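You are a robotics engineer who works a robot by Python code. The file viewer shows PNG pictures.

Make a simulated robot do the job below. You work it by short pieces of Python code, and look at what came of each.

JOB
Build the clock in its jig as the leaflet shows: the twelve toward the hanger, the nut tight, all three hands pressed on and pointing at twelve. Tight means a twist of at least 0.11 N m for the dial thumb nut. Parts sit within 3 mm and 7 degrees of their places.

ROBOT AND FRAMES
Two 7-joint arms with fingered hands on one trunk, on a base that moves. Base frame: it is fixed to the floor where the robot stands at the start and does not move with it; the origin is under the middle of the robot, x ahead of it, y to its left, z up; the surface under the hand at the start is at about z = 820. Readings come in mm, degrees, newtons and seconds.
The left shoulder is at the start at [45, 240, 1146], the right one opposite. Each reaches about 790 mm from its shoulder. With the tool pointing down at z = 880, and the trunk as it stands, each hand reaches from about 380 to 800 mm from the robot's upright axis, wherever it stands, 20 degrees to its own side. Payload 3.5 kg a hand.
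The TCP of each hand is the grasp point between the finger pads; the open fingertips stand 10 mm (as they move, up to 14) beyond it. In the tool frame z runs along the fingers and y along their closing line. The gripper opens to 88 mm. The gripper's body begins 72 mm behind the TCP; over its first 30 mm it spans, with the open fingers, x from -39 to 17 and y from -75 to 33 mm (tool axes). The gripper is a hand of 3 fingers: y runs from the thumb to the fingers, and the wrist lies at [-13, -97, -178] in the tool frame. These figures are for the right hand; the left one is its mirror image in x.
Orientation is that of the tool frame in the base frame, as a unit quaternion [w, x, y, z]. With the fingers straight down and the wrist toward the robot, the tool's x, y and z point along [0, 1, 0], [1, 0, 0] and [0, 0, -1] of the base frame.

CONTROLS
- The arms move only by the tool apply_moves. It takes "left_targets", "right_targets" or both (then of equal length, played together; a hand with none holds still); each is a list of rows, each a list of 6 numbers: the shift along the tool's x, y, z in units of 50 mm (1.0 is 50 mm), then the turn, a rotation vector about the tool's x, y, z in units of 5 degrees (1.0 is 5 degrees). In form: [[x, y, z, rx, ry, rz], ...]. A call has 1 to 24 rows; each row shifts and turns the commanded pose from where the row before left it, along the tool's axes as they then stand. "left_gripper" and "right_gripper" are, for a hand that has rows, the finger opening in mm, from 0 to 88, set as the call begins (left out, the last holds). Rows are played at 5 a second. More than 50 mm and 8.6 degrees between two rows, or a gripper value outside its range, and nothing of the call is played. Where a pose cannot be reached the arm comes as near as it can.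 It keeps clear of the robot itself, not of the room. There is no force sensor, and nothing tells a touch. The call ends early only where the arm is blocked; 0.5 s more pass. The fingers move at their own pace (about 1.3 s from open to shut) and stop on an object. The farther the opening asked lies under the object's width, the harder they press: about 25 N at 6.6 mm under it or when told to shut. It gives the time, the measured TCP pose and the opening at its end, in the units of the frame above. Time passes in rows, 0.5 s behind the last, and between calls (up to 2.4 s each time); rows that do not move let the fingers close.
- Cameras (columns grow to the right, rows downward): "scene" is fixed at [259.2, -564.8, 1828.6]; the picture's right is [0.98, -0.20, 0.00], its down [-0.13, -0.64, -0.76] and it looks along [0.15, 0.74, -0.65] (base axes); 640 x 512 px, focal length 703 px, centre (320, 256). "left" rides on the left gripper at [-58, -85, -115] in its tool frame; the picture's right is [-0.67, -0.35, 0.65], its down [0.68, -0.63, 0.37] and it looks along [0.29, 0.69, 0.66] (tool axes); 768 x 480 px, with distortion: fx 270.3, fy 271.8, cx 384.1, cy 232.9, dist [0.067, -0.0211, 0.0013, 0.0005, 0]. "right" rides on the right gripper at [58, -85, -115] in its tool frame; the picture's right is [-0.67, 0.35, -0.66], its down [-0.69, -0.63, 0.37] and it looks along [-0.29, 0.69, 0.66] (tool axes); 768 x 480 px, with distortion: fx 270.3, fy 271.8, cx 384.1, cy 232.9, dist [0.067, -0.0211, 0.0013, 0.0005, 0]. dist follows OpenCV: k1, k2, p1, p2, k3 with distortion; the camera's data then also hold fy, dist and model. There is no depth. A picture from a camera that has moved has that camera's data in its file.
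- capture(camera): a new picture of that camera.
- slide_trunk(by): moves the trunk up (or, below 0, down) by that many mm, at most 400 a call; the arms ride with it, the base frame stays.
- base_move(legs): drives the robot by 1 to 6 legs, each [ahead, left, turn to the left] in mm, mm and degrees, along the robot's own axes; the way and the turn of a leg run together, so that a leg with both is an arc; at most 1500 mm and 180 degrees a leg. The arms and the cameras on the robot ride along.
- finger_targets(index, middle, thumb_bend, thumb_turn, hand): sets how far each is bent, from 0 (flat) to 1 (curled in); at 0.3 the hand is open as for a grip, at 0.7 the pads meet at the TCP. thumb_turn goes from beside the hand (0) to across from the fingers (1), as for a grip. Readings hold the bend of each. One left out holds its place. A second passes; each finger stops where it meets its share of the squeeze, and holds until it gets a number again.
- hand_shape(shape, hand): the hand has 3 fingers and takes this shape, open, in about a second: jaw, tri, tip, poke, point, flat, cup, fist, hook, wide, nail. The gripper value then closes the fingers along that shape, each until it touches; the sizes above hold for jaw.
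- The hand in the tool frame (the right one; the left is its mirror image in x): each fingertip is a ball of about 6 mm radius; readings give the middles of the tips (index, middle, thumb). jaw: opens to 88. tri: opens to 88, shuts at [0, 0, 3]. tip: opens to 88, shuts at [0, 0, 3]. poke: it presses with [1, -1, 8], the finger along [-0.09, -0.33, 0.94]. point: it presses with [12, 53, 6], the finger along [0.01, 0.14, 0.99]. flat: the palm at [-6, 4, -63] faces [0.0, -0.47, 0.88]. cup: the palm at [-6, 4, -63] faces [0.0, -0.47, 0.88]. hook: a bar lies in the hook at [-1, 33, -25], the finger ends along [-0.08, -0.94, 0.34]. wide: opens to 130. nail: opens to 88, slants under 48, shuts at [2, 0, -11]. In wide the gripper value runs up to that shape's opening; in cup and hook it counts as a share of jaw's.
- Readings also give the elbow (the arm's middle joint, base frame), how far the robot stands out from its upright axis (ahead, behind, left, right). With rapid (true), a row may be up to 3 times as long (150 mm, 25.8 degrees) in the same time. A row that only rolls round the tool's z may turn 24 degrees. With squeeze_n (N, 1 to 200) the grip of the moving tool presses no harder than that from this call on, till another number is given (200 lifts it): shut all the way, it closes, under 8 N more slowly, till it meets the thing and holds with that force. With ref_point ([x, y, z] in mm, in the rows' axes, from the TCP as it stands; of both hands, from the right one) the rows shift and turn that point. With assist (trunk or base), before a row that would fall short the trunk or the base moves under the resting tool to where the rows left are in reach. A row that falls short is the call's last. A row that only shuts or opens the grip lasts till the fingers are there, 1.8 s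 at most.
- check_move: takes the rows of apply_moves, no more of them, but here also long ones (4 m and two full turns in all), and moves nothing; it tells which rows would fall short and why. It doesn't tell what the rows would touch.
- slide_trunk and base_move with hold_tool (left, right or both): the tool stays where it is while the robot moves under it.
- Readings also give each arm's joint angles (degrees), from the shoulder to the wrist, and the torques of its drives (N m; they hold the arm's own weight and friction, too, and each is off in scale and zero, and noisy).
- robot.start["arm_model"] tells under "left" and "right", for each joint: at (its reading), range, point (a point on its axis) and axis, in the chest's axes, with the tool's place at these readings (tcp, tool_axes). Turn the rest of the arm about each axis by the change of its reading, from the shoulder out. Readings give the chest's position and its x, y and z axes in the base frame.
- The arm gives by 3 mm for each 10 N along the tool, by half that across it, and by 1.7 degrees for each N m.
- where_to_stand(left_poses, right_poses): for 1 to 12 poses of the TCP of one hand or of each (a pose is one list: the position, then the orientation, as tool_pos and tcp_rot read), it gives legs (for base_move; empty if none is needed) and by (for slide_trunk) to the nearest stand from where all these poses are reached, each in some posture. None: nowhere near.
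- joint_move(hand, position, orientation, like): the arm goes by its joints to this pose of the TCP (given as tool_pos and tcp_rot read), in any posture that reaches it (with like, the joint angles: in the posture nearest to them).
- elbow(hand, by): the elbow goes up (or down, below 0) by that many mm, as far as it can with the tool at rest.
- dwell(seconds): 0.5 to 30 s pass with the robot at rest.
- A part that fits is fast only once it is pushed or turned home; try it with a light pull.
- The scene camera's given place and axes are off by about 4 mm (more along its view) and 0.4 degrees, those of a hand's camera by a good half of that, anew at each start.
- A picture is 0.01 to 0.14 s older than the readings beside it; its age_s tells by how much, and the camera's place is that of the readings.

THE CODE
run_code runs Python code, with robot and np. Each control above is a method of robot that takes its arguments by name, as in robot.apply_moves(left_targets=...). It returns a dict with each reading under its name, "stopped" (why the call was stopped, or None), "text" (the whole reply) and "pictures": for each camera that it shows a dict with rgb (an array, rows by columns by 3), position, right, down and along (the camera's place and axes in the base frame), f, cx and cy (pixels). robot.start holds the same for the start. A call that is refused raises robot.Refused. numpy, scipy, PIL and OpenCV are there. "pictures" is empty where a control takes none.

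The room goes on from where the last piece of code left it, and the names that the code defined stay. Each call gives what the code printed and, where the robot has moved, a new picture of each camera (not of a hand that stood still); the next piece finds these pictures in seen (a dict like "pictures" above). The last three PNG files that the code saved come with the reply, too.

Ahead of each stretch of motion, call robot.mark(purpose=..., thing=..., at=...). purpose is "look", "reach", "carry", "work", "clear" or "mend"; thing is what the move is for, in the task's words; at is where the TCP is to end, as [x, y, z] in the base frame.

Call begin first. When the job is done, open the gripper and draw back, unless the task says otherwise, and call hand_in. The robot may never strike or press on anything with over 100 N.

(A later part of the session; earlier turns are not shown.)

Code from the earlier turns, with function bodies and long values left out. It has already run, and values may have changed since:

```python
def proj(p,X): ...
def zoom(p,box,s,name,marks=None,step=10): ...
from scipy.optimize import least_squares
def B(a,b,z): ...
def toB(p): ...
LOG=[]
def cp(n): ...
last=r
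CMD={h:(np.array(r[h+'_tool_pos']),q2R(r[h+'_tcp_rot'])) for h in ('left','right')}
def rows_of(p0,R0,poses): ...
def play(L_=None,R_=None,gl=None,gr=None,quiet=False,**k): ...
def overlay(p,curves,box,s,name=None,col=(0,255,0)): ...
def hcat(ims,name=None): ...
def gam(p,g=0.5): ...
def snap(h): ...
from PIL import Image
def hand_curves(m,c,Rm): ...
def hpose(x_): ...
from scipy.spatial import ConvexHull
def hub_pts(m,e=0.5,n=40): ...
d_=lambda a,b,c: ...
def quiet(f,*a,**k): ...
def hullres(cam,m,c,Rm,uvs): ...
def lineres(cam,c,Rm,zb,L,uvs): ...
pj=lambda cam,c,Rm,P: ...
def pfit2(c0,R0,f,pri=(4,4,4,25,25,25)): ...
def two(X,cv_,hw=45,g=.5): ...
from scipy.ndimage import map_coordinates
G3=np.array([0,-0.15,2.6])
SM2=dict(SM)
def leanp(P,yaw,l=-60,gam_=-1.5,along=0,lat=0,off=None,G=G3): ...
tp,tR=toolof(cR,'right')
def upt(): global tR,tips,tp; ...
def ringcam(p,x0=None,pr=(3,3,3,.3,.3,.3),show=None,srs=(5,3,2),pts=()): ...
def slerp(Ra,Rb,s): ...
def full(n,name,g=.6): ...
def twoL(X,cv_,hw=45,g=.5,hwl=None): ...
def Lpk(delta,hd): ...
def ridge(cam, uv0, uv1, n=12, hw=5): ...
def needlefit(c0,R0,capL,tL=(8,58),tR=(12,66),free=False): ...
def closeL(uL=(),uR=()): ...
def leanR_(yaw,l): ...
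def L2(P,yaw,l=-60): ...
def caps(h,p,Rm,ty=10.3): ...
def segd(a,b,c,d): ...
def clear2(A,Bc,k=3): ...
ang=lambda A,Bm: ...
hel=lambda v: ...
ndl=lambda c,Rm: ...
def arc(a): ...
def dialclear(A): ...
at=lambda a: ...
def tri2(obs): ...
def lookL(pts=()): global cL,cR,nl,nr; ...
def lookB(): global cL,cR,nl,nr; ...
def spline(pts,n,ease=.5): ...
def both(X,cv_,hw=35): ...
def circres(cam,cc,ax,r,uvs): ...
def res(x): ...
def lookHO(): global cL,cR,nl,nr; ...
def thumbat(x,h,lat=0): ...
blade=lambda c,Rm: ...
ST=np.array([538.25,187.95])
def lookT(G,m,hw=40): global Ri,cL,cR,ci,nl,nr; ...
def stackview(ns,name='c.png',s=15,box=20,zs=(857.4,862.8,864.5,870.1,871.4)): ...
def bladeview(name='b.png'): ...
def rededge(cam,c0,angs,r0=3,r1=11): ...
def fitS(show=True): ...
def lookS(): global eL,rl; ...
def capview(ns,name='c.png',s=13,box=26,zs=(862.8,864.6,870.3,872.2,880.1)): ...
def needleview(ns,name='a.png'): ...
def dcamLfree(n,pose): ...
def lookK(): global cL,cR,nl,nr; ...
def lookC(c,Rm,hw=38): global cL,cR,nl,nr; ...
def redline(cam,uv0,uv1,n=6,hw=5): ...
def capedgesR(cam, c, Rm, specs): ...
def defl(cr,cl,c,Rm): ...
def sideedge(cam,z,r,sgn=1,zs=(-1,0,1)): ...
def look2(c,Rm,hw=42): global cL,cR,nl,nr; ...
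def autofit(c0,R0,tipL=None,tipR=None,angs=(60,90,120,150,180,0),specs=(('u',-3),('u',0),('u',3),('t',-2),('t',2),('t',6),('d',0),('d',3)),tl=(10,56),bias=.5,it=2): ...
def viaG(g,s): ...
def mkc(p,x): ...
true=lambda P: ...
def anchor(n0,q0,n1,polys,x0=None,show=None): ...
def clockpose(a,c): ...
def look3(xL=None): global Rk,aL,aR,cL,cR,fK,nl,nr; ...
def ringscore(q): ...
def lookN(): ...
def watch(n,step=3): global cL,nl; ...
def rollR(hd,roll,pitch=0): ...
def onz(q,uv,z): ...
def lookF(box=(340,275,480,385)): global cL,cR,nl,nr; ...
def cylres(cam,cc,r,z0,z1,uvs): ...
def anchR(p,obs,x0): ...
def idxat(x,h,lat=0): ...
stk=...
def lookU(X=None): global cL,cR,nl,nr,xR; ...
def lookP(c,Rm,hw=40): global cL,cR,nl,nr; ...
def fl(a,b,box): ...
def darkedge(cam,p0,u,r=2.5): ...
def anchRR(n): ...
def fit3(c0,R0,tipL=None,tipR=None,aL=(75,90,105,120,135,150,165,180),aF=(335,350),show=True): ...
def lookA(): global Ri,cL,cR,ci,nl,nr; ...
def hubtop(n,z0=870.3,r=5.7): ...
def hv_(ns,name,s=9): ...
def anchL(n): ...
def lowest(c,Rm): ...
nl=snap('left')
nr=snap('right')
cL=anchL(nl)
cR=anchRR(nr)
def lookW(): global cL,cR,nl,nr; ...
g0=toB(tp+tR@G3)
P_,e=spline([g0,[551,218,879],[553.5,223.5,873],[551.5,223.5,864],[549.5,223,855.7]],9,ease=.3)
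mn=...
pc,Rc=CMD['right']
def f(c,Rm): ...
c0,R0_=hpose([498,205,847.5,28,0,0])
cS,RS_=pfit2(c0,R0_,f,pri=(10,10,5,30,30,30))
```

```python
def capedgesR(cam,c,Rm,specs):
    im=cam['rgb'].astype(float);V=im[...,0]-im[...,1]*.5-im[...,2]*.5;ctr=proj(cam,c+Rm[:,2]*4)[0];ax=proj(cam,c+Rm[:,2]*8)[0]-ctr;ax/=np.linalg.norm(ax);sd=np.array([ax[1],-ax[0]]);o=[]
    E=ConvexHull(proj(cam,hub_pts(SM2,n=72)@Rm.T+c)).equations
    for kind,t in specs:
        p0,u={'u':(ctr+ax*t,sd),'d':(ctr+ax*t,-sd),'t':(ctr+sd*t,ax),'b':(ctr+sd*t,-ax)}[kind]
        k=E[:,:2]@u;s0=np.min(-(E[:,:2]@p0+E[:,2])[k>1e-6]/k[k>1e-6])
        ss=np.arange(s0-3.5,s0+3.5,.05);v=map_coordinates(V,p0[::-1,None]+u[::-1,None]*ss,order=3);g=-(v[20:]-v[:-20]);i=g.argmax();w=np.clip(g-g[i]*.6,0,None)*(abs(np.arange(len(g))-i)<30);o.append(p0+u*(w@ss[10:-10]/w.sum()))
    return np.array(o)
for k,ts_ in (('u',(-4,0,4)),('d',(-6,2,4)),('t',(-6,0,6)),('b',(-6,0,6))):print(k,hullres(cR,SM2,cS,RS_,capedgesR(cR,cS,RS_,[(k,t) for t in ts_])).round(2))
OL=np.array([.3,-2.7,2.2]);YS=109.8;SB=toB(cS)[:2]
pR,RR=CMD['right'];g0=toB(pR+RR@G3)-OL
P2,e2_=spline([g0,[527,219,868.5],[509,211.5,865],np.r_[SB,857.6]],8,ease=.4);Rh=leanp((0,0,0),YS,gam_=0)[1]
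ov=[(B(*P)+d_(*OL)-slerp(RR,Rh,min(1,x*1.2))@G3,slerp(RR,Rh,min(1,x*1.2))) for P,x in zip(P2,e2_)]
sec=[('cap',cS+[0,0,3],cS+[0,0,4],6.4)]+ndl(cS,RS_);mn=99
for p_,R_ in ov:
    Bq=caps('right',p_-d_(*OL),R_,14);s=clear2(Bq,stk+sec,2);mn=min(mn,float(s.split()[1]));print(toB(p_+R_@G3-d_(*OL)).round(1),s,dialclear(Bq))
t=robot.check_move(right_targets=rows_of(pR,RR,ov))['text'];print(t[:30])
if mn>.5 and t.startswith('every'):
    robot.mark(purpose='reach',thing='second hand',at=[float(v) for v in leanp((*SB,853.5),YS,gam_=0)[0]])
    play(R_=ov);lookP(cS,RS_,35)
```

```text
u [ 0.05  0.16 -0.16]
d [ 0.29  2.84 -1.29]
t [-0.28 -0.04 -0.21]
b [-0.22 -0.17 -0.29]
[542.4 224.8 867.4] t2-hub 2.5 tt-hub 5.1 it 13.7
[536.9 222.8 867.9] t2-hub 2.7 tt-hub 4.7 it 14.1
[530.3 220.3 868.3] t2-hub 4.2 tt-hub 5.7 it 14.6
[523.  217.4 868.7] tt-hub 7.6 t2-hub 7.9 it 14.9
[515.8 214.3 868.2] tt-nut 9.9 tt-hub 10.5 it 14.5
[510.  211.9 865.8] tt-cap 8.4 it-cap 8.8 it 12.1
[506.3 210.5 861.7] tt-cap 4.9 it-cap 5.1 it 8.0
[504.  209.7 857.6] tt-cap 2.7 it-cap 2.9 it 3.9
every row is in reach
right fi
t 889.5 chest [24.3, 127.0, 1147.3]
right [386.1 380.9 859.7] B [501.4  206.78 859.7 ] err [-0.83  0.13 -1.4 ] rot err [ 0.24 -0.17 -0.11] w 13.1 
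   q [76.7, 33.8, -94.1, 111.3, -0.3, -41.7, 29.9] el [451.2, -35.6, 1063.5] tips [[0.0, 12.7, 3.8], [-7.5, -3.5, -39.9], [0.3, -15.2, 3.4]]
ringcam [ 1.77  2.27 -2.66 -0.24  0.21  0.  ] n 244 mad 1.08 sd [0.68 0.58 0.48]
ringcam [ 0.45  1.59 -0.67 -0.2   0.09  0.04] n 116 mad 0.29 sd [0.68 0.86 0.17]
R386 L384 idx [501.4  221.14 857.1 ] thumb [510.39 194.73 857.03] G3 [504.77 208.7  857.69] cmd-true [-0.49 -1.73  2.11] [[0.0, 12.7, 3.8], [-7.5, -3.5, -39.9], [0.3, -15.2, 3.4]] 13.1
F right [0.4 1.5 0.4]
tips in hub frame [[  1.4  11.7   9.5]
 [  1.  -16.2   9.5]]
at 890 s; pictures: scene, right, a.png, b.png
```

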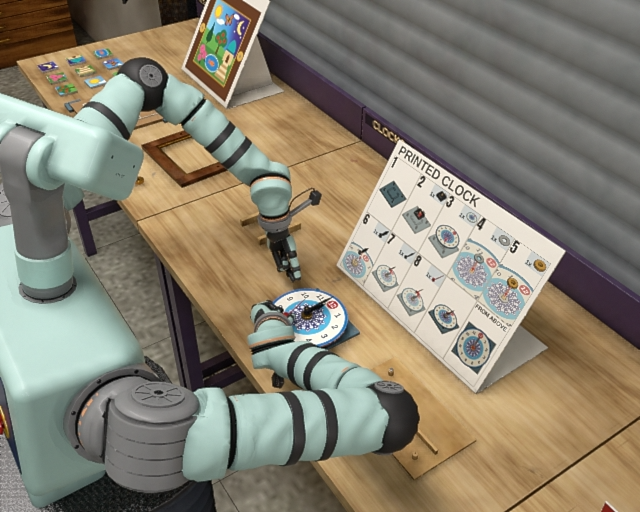

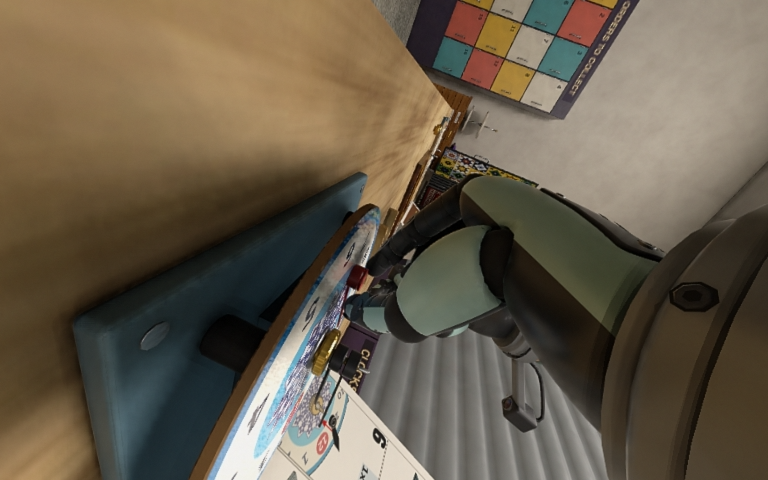

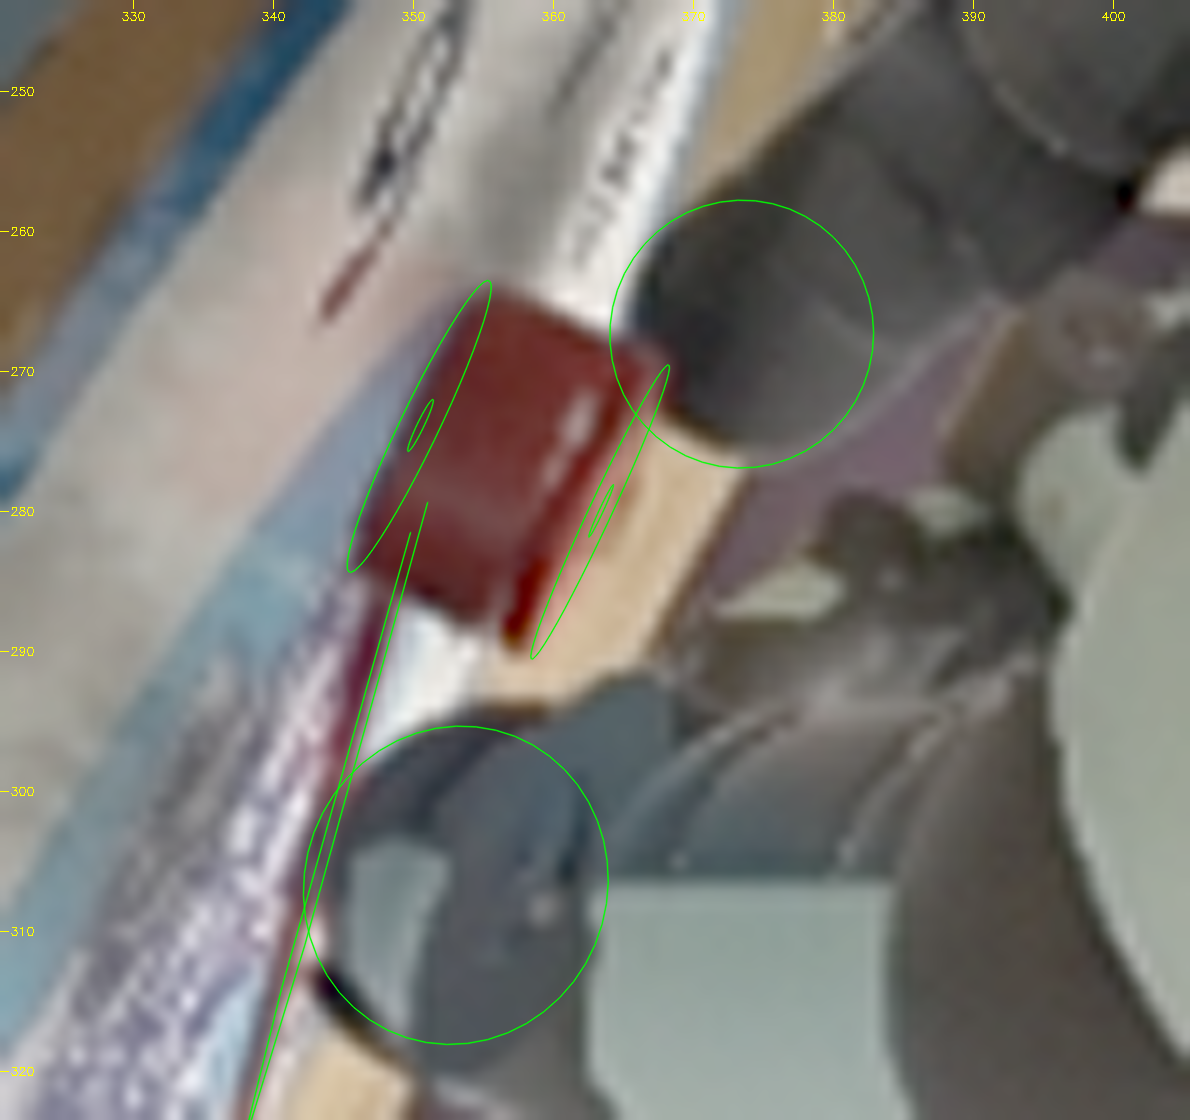

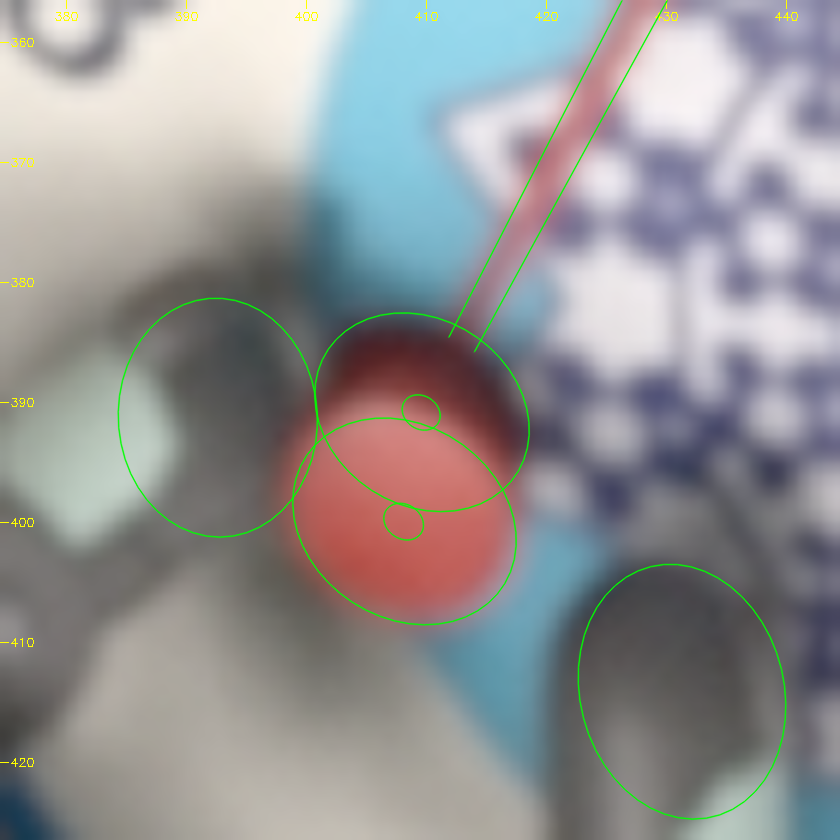

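```python
cS=B(503.85,209.8,847.5);pR,RR=CMD['right'];a_,l_=RS_[:,0],RS_[:,1]
play(R_=[(pR+a_*(-.6)*s+l_*1.6*s+[0,0,z],RR) for s,z in ((.6,-1),(1,-2.4),(1,-3.3),(1,-3.7))])
lookP(cS,RS_,35);print('G3 in hub frame',((tp+tR@G3-cS)@RS_).round(2))
```

```text
t 890.5 chest [24.2, 127.0, 1147.3]
right [383.4 381.7 857.5] B [499.2  208.54 857.5 ] err [-2.01  0.14  0.1 ] rot err [ 0.24 -0.17 -0.11] w 13.1 
   q [76.2, 33.3, -94.1, 111.2, -0.5, -42.1, 29.9] el [452.8, -31.1, 1061.6] tips [[0.0, 12.7, 3.8], [-7.5, -3.5, -39.9], [0.3, -15.2, 3.4]]
ringcam [ 1.81  2.19 -2.49 -0.21  0.21  0.  ] n 244 mad 1.09 sd [0.68 0.59 0.49]
ringcam [ 0.61  1.68 -1.25 -0.08  0.11  0.04] n 119 mad 0.30 sd [0.67 0.86 0.14]
R387 L385 idx [499.36 223.   854.64] thumb [508.34 196.58 854.51] G3 [502.73 210.55 855.2 ] cmd-true [ 0.45 -2.28  0.9 ] [[0.0, 12.7, 3.8], [-7.5, -3.5, -39.9], [0.3, -15.2, 3.4]] 13.1
F right [-0.2 -0.1  0.9]
tips in hub frame [[  0.2  13.9   7.2]
 [ -0.3 -14.    7. ]]
G3 in hub frame [-0.81  1.08  7.7 ]
at 890 s; pictures: scene, a.png, b.png
```

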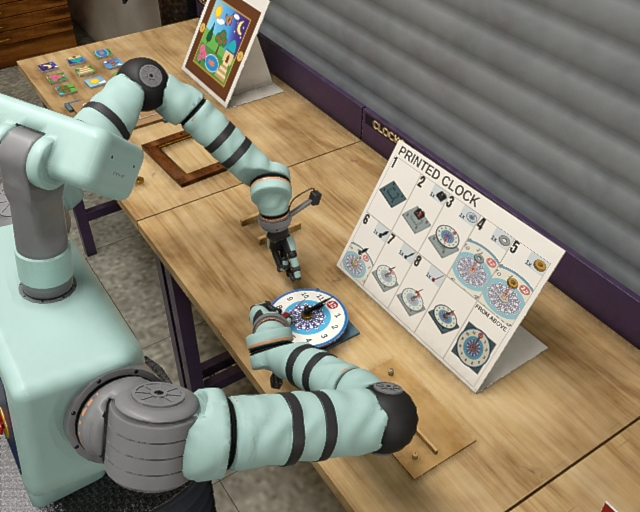

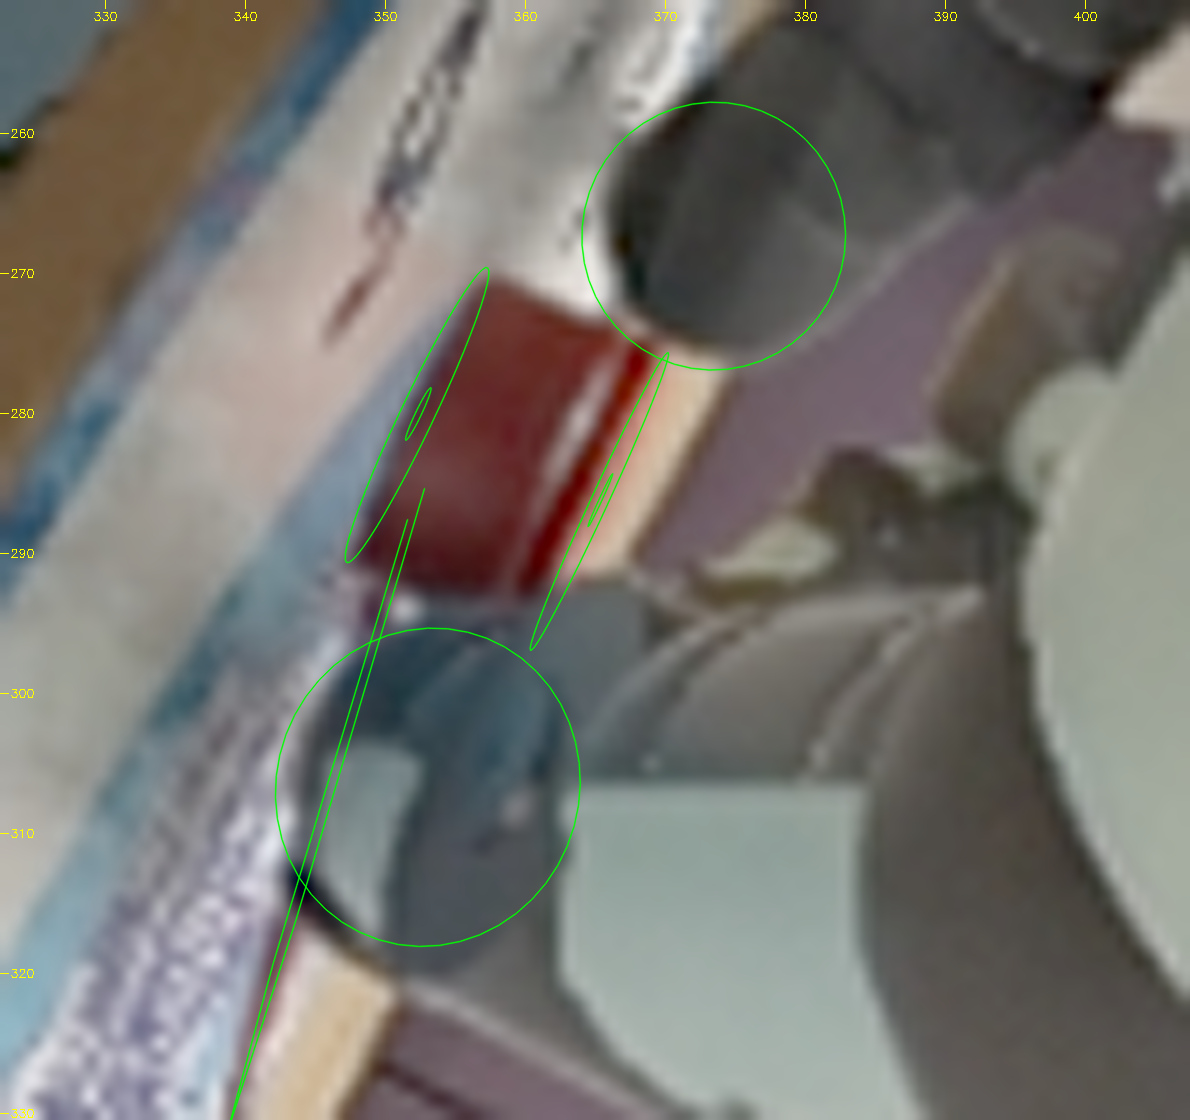

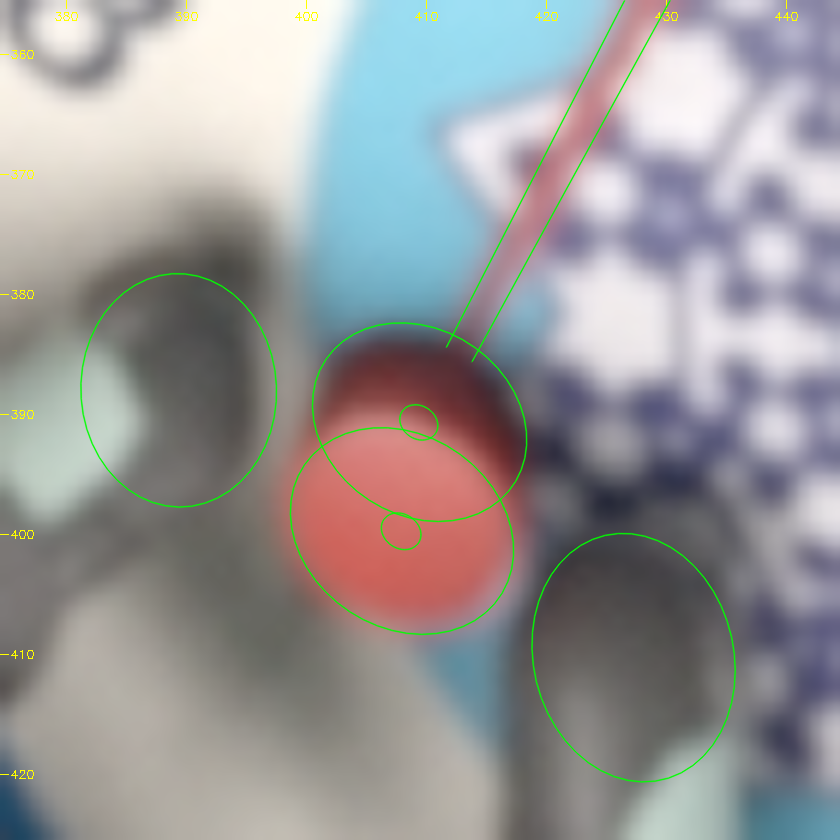

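```python
pR,RR=CMD['right']
play(R_=[(pR+a_*(.6)*s+l_*(-.55)*s+[0,0,-1.5*s],RR) for s in (.6,1)])
lookP(cS,RS_,35);print('G3 in hub frame',((tp+tR@G3-cS)@RS_).round(2))
```

```text
t 891.3 chest [24.2, 127.0, 1147.3]
right [385.2 381.5 855. ] B [500.79 207.68 855.  ] err [-1.03 -0.05 -0.9 ] rot err [ 0.24 -0.17 -0.11] w 13.1 
   q [75.9, 33.2, -94.1, 110.6, -1.0, -41.6, 29.8] el [450.5, -33.9, 1060.1] tips [[0.0, 12.7, 3.8], [-7.5, -3.5, -39.9], [0.3, -15.2, 3.4]]
ringcam [ 1.87  2.26 -2.6  -0.24  0.23  0.  ] n 239 mad 1.06 sd [0.68 0.58 0.49]
ringcam [ 2.58  7.14 -2.76  0.44  0.23  0.05] n 86 mad 0.37 sd [0.86 1.52 0.36]
R388 L386 idx [502.83 227.35 852.36] thumb [511.78 200.92 852.06] G3 [506.19 214.9  852.85] cmd-true [-2.26 -6.94  1.75] [[0.0, 12.7, 3.8], [-7.5, -3.5, -39.9], [0.3, -15.2, 3.4]] 13.1
F right [ 0.1 -0.5  1. ]
tips in hub frame [[  5.   16.9   4.9]
 [  4.5 -11.    4.6]]
G3 in hub frame [3.92 4.   5.36]
at 891 s; pictures: scene, a.png, b.png
```

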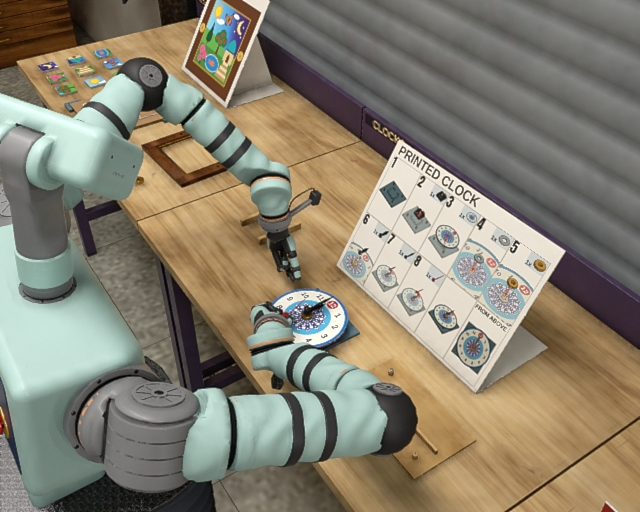

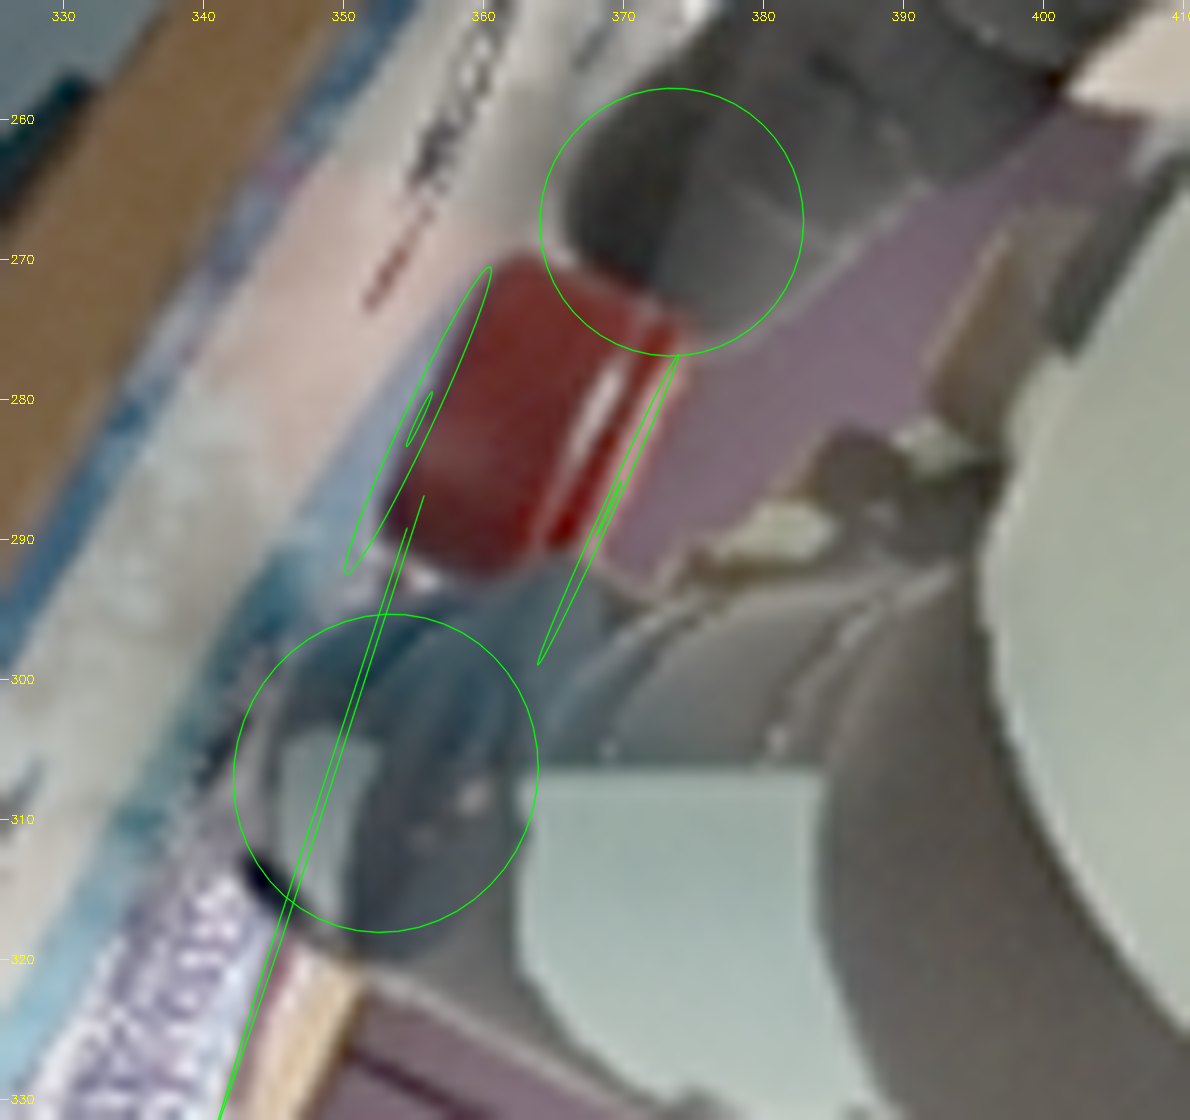

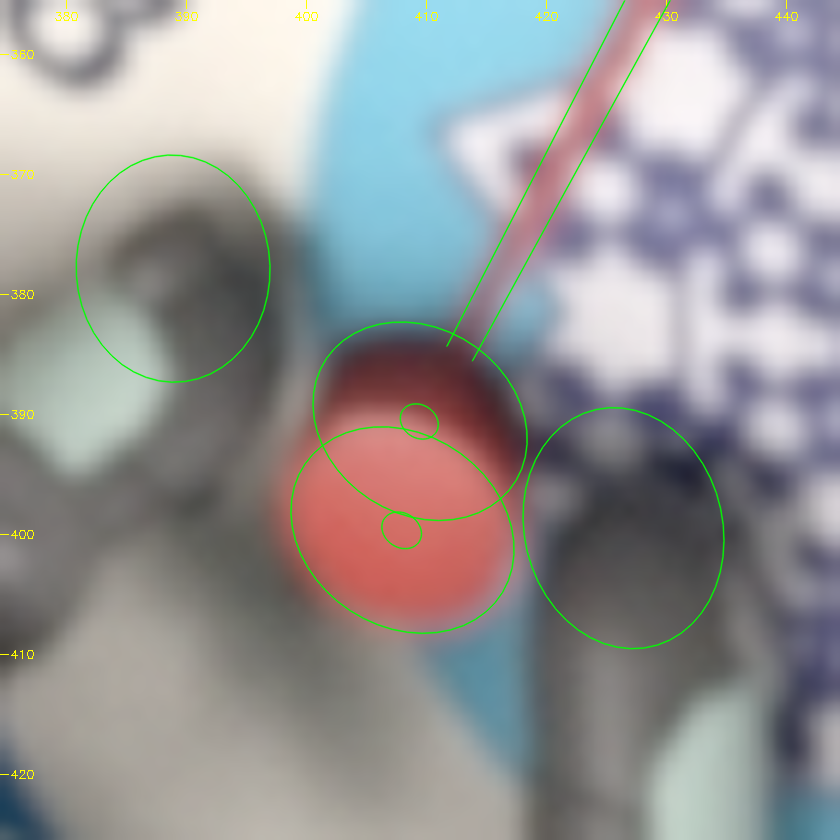

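```python
def anchCap(n,c,Rm,x0):
    p=cp(n);x=np.array(x0,float)
    for it in range(3):
        q=mkc(p,x);sp=[('u',-4),('u',0),('u',3),('t',-2),('t',2),('t',6),('b',-5),('b',0),('b',5)];e_=capedgesR(q,c,Rm,sp);bs=np.array([0,0,0,.1,.1,.1,-.5,-.5,-.5])
        s=least_squares(lambda x:np.r_[(x-x0)/np.array([1.5,1.5,1.5,.05,.05,.05]),(hullres(mkc(p,x),SM2,c,Rm,e_)-bs)/.4],x,loss='soft_l1');x=s.x
    q=mkc(p,x);uv=pj(q,c,Rm,[0,0,4]);return ringcam(p,x0=x,pr=(3,3,3,.3,.3,.3),srs=(2.5,2),pts=[(c+Rm[:,2]*4,uv)])
cR=anchCap(nr,cS,RS_,np.array([.6,1.7,-1.2,-.1,.1,.04]));upt();print('G3 in hub frame',((tp+tR@G3-cS)@RS_).round(2))
print(fl('L385','L386',(424,400,440,426)),fl('L385','L386',(372,380,394,402)))
two(cS+[0,0,4],hand_curves(SM2,cS,RS_),hw=30)
```

```text
ringcam [ 0.77  2.72 -1.66  0.09  0.15  0.08] n 90 mad 0.43 sd [0.61 0.84 0.24]
R388 L386 idx [500.94 222.92 852.57] thumb [509.9  196.5  852.41] G3 [504.3  210.47 853.12] cmd-true [-0.37 -2.52  1.48] [[0.0, 12.7, 3.8], [-7.5, -3.5, -39.9], [0.3, -15.2, 3.4]] 13.1
G3 in hub frame [0.64 0.48 5.62]
[ 1.77 -3.86] [ 2.51 -3.76]
at 891 s; pictures: a.png, b.png
```

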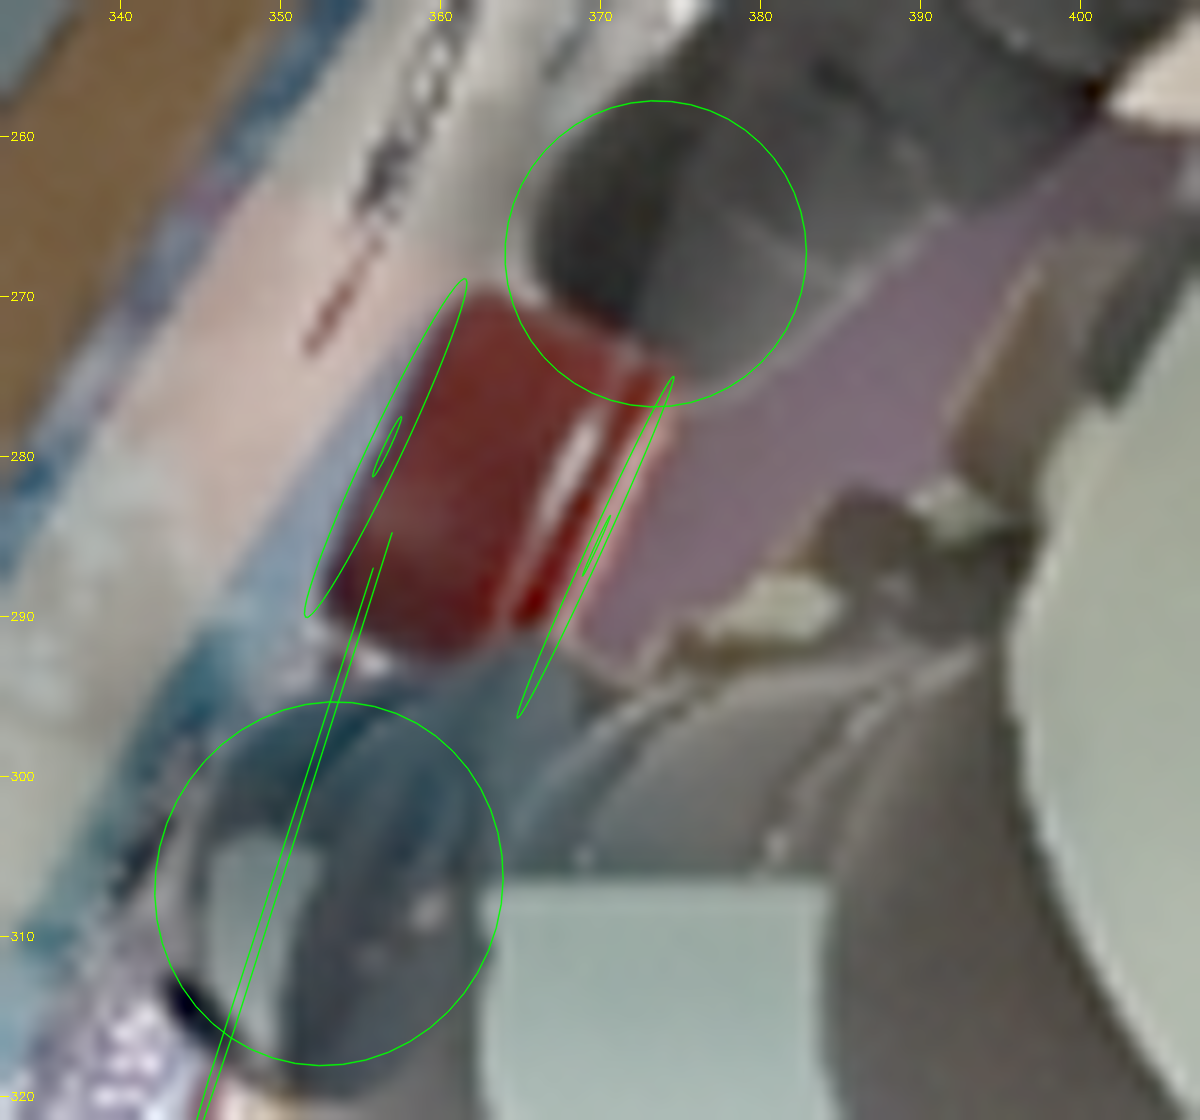

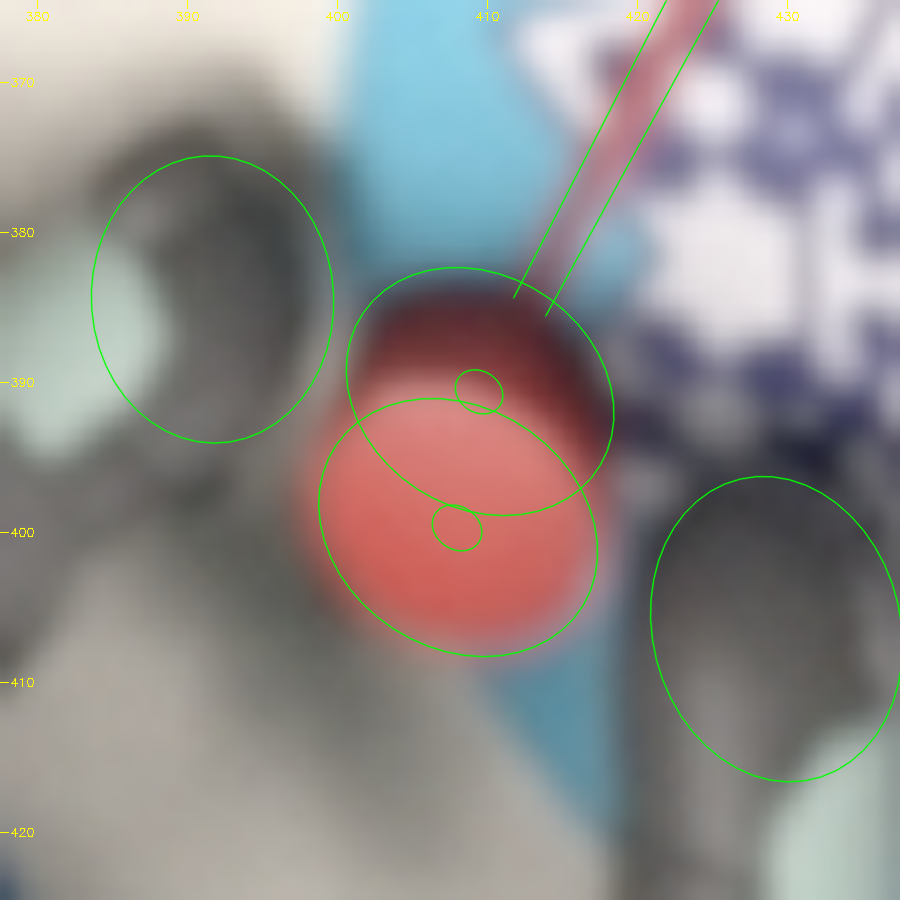

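```python
pR,RR=CMD['right'];xR=cR['x'];nQ=nl
play(R_=[(pR+a_*(-.7)+l_*(-.15)+[0,0,.25],RR)])
def lookQ(c,Rm):
    global nl,nr,cL,cR
    nl=snap('left');nr=snap('right');cL=quiet(ringcam,cp(nl),pr=(3,3,3,2,2,.3),srs=(8,5,3,2));cR=anchCap(nr,c,Rm,xR);upt();print('G3 in hub frame',((tp+tR@G3-c)@Rm).round(2))
    two(c+[0,0,4],hand_curves(SM2,c,Rm),hw=30)
lookQ(cS,RS_);print(fl(nQ,nl,(424,400,440,426)),fl(nQ,nl,(372,380,394,402)))
```

```text
t 891.8 chest [24.2, 127.0, 1147.3]
right [384.2 382.3 856.1] B [500.17 208.79 856.1 ] err [-1.61  1.33 -0.05] rot err [ 0.24 -0.17 -0.11] w 13.1 
   q [75.9, 33.2, -94.1, 110.8, -0.8, -41.8, 29.8] el [450.5, -33.9, 1060.1] tips [[0.0, 12.7, 3.8], [-7.5, -3.5, -39.9], [-1.0, -14.8, 3.1]]
ringcam [ 1.46  3.19 -0.77  0.2   0.17  0.06] n 92 mad 0.39 sd [0.61 0.85 0.2 ]
R389 L387 idx [500.66 224.26 852.59] thumb [509.88 198.34 853.67] G3 [504.04 211.81 853.12] cmd-true [-0.72 -4.24  1.73] [[0.0, 12.7, 3.8], [-7.5, -3.5, -39.9], [-1.0, -14.8, 3.1]] 13.1
G3 in hub frame [0.85 1.83 5.62]
[-1.31  0.87] [-1.22  1.  ]
at 892 s; pictures: scene, a.png, b.png
```

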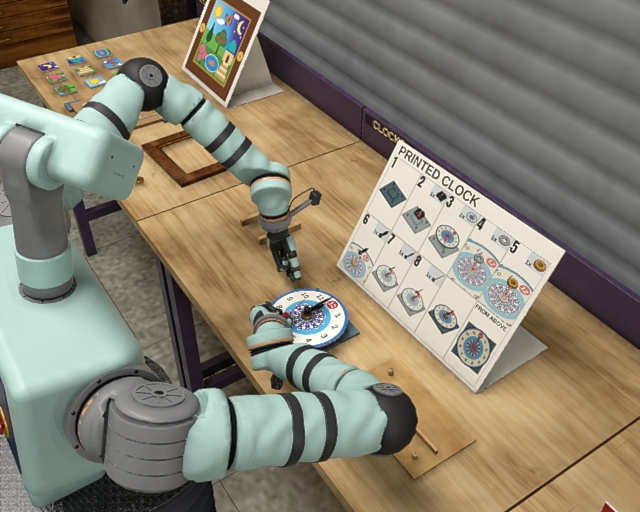

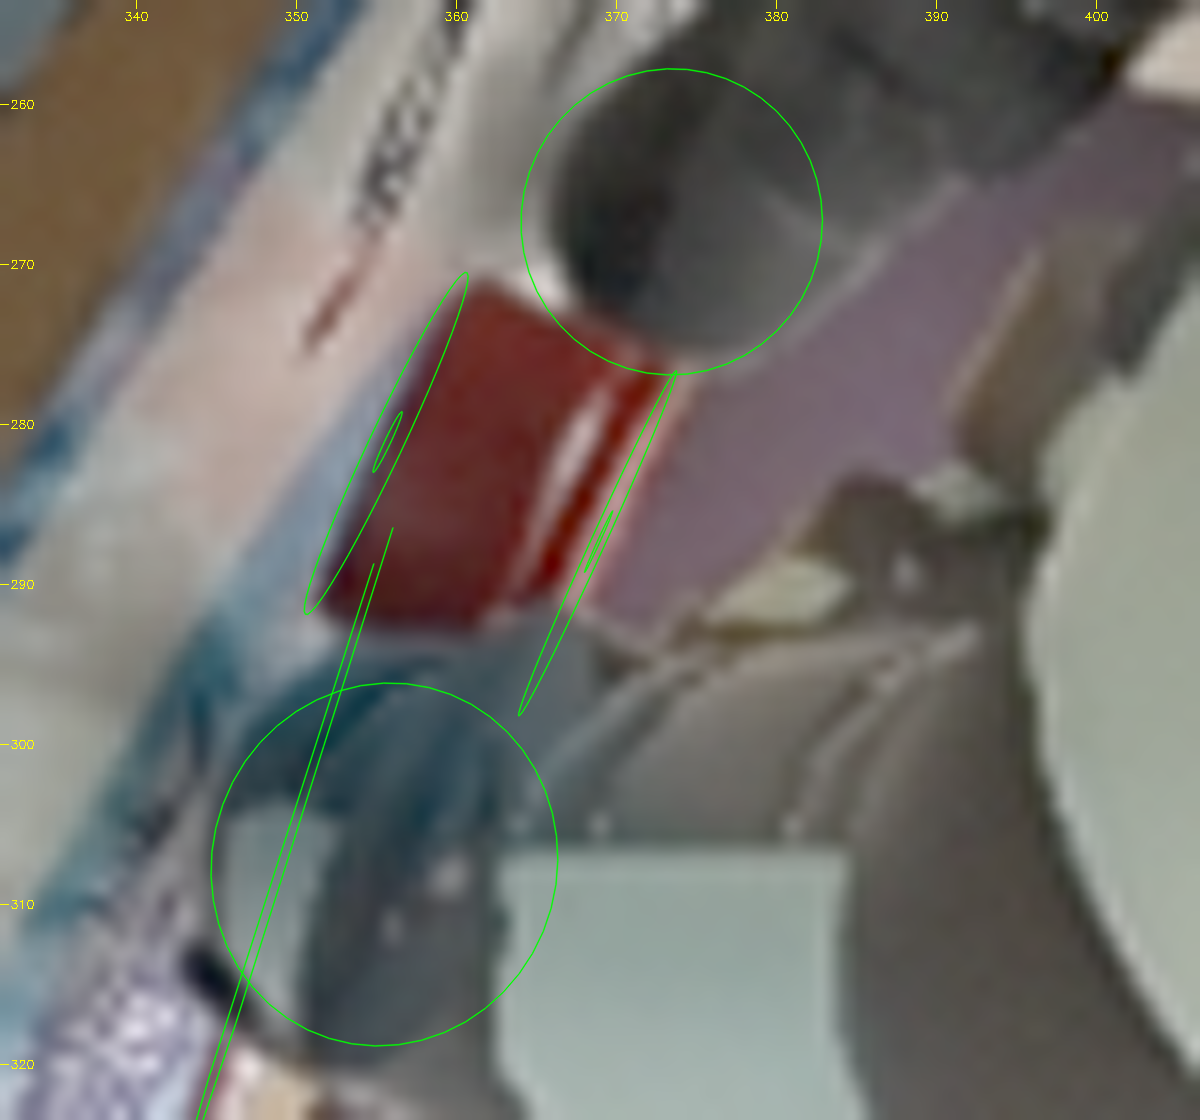

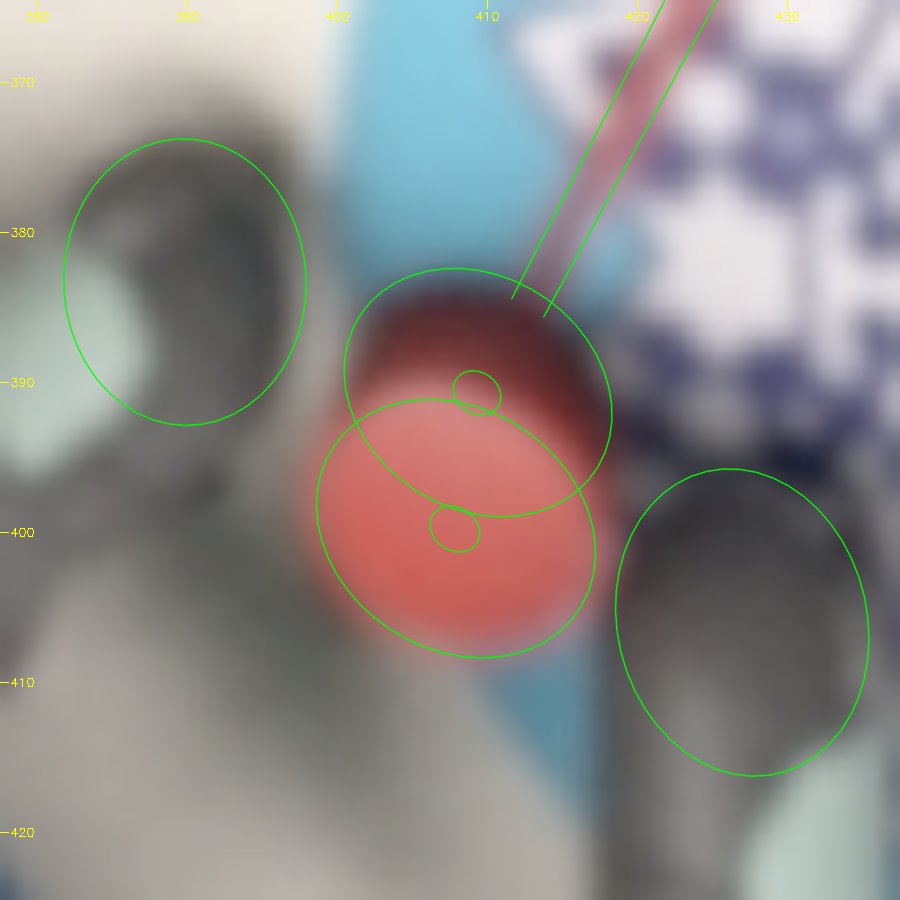

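```python
pR,RR=CMD['right'];nQ=nl;nQR=nr
play(R_=[(pR,RR)]*5,gr=0,squeeze_n=1.5)
nl=snap('left');nr=snap('right');cL=quiet(ringcam,cp(nl),pr=(3,3,3,2,2,.3),srs=(8,5,3,2));print(last['right_bend'])
Image.fromarray(hcat([zoom(gam(cp(n),.45),(335,250,395,335),10,None) for n in (nQR,nr)])).save('a.png')
Image.fromarray(hcat([zoom(gam(cp(n),.55),(375,365,445,435),9,None) for n in (nQ,nl)])).save('b.png')
```

```text
t 893.1 chest [24.2, 127.0, 1147.3]
right [384.3 382.3 856.2] B [500.26 208.76 856.2 ] err [-1.51  1.33  0.05] rot err [ 0.24 -0.17 -0.11] w 6.2 
   q [75.9, 33.2, -94.1, 110.8, -0.8, -41.8, 29.8] el [450.5, -33.9, 1060.1] tips [[0.8, 11.2, 3.5], [-7.2, -3.3, -41.7], [-0.5, -11.6, 3.0]]
[0.64, 0.95, 0.66, 1.0]
at 893 s; pictures: scene, right, a.png, b.png
```

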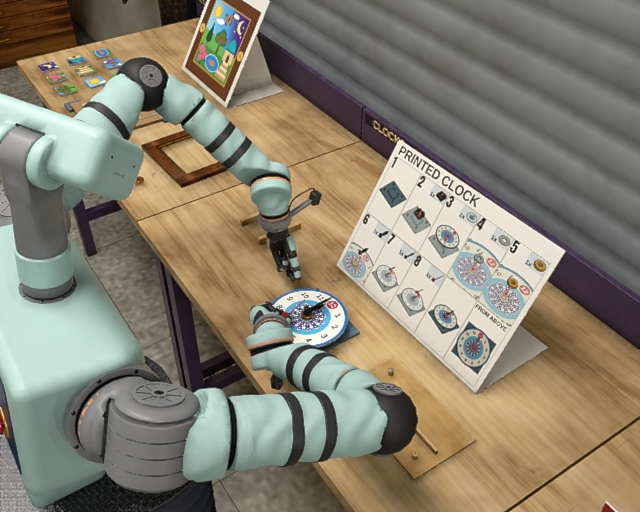

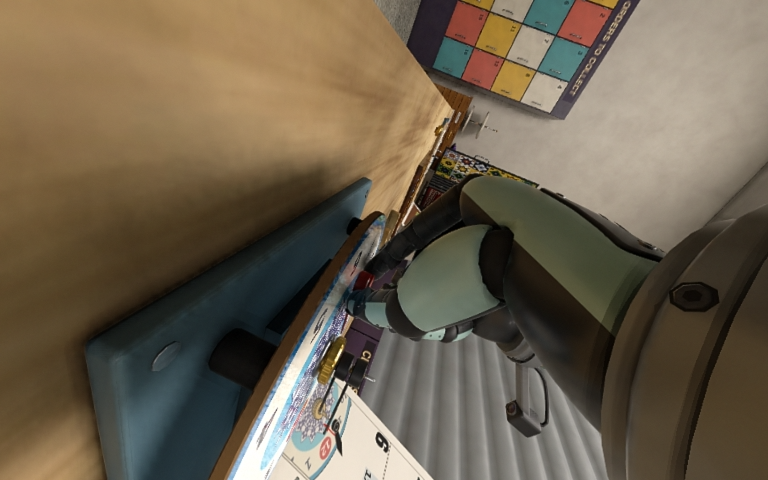

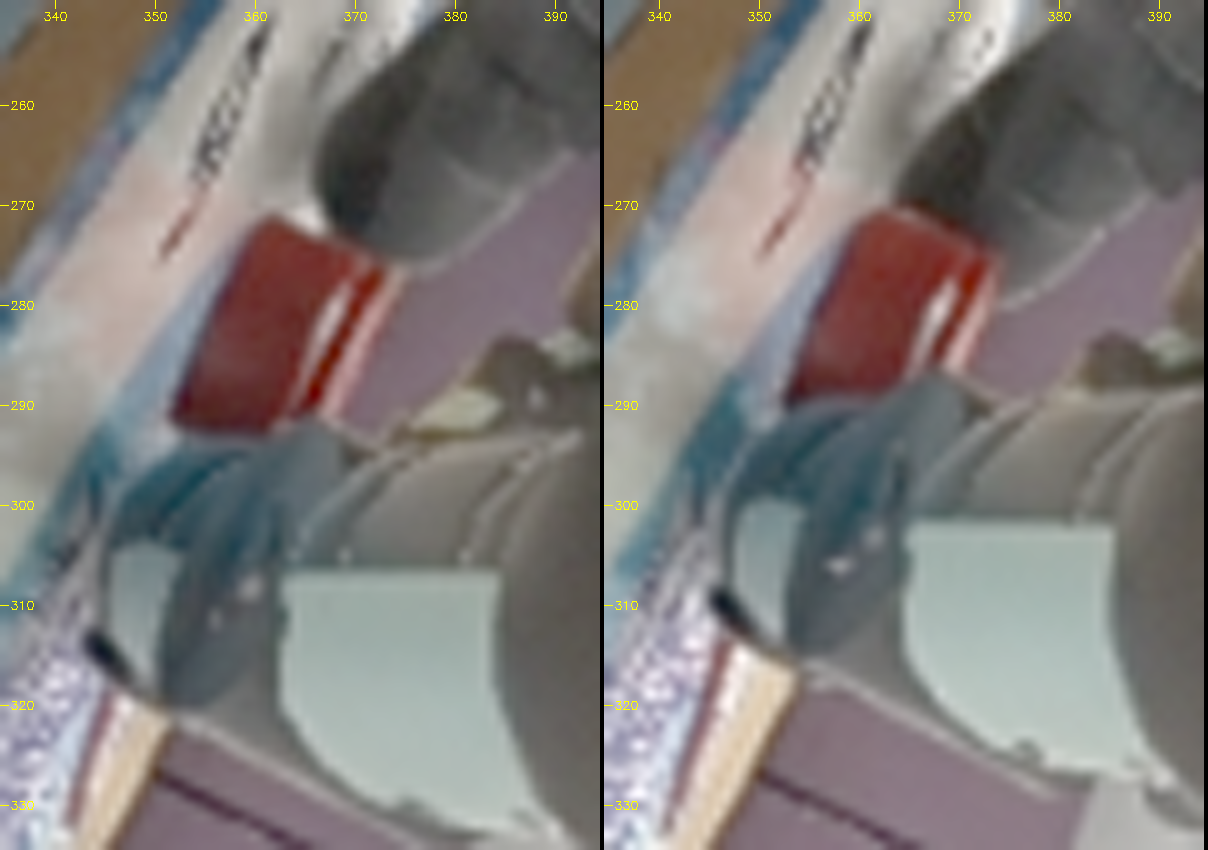

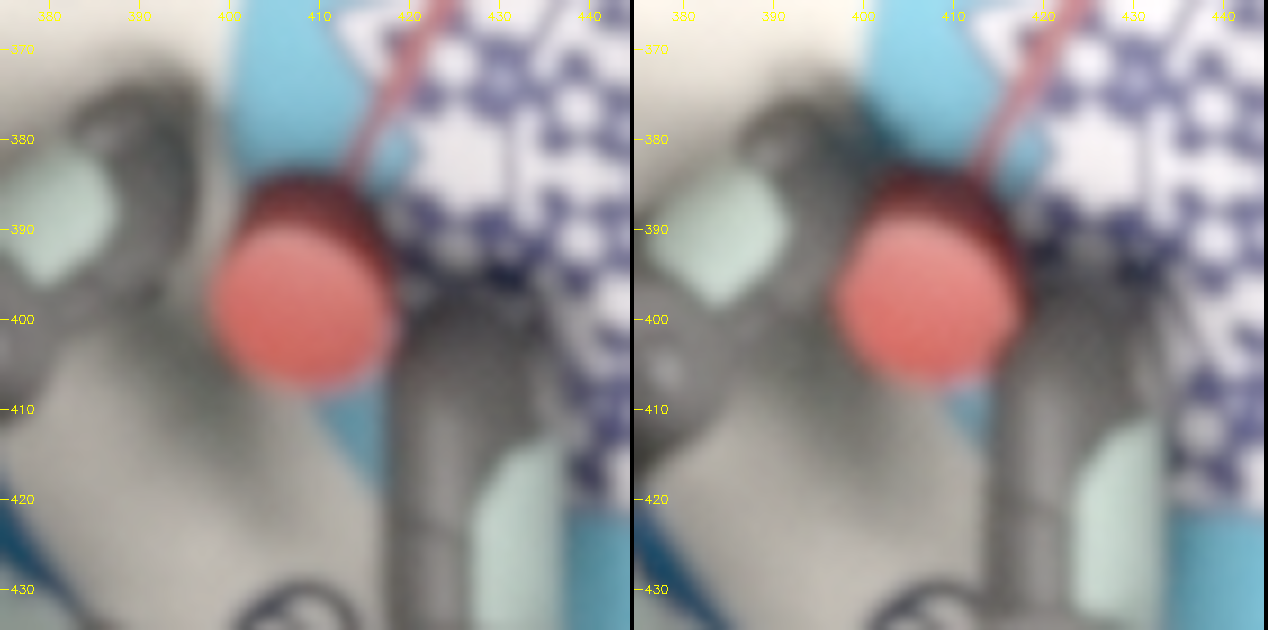

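```python
pR,RR=CMD['right'];nQ=nl;nQR=nr
robot.mark(purpose='carry',thing='second hand',at=[float(v) for v in leanp((*ST,888),90.5)[0]])
play(R_=[(pR+[0,0,dz],RR) for dz in (1.2,3,5.5,8)])
ci=cS+a_*.4+l_*.65+[0,0,8];lookP(ci,RS_,32);print(last['right_bend'])
Image.fromarray(hcat([zoom(gam(cp(n),.45),(335,250,395,340),10,None) for n in (nQR,nr)])).save('c.png')
```

```text
t 894.4 chest [24.3, 127.0, 1147.3]
right [385.2 381.8 864. ] B [500.9  207.95 864.  ] err [-0.61  0.83 -0.15] rot err [ 0.24 -0.17 -0.11] w 6.1 
   q [77.1, 33.7, -93.9, 111.9, 0.8, -42.4, 29.6] el [455.4, -35.3, 1067.2] tips [[0.8, 11.2, 3.5], [-7.2, -3.3, -41.7], [-0.5, -11.6, 3.0]]
ringcam [ 1.84  2.32 -2.52 -0.23  0.2   0.  ] n 243 mad 1.05 sd [0.68 0.58 0.48]
ringcam [-0.14  1.61 -0.91 -0.07  0.07  0.06] n 134 mad 0.41 sd [0.67 0.87 0.16]
R391 L389 idx [499.98 221.12 860.63] thumb [507.91 199.74 861.98] G3 [503.47 210.32 861.76] cmd-true [-0.15 -2.74  1.09] [[0.8, 11.2, 3.5], [-7.2, -3.3, -41.7], [-0.5, -11.6, 3.0]] 6.1
F right [-1.4 -2.   1.9]
tips in hub frame [[ -0.2  11.3   5.1]
 [  0.  -11.5   6.5]]
[0.64, 0.95, 0.66, 1.0]
at 894 s; pictures: scene, right, a.png, b.png, c.png
```

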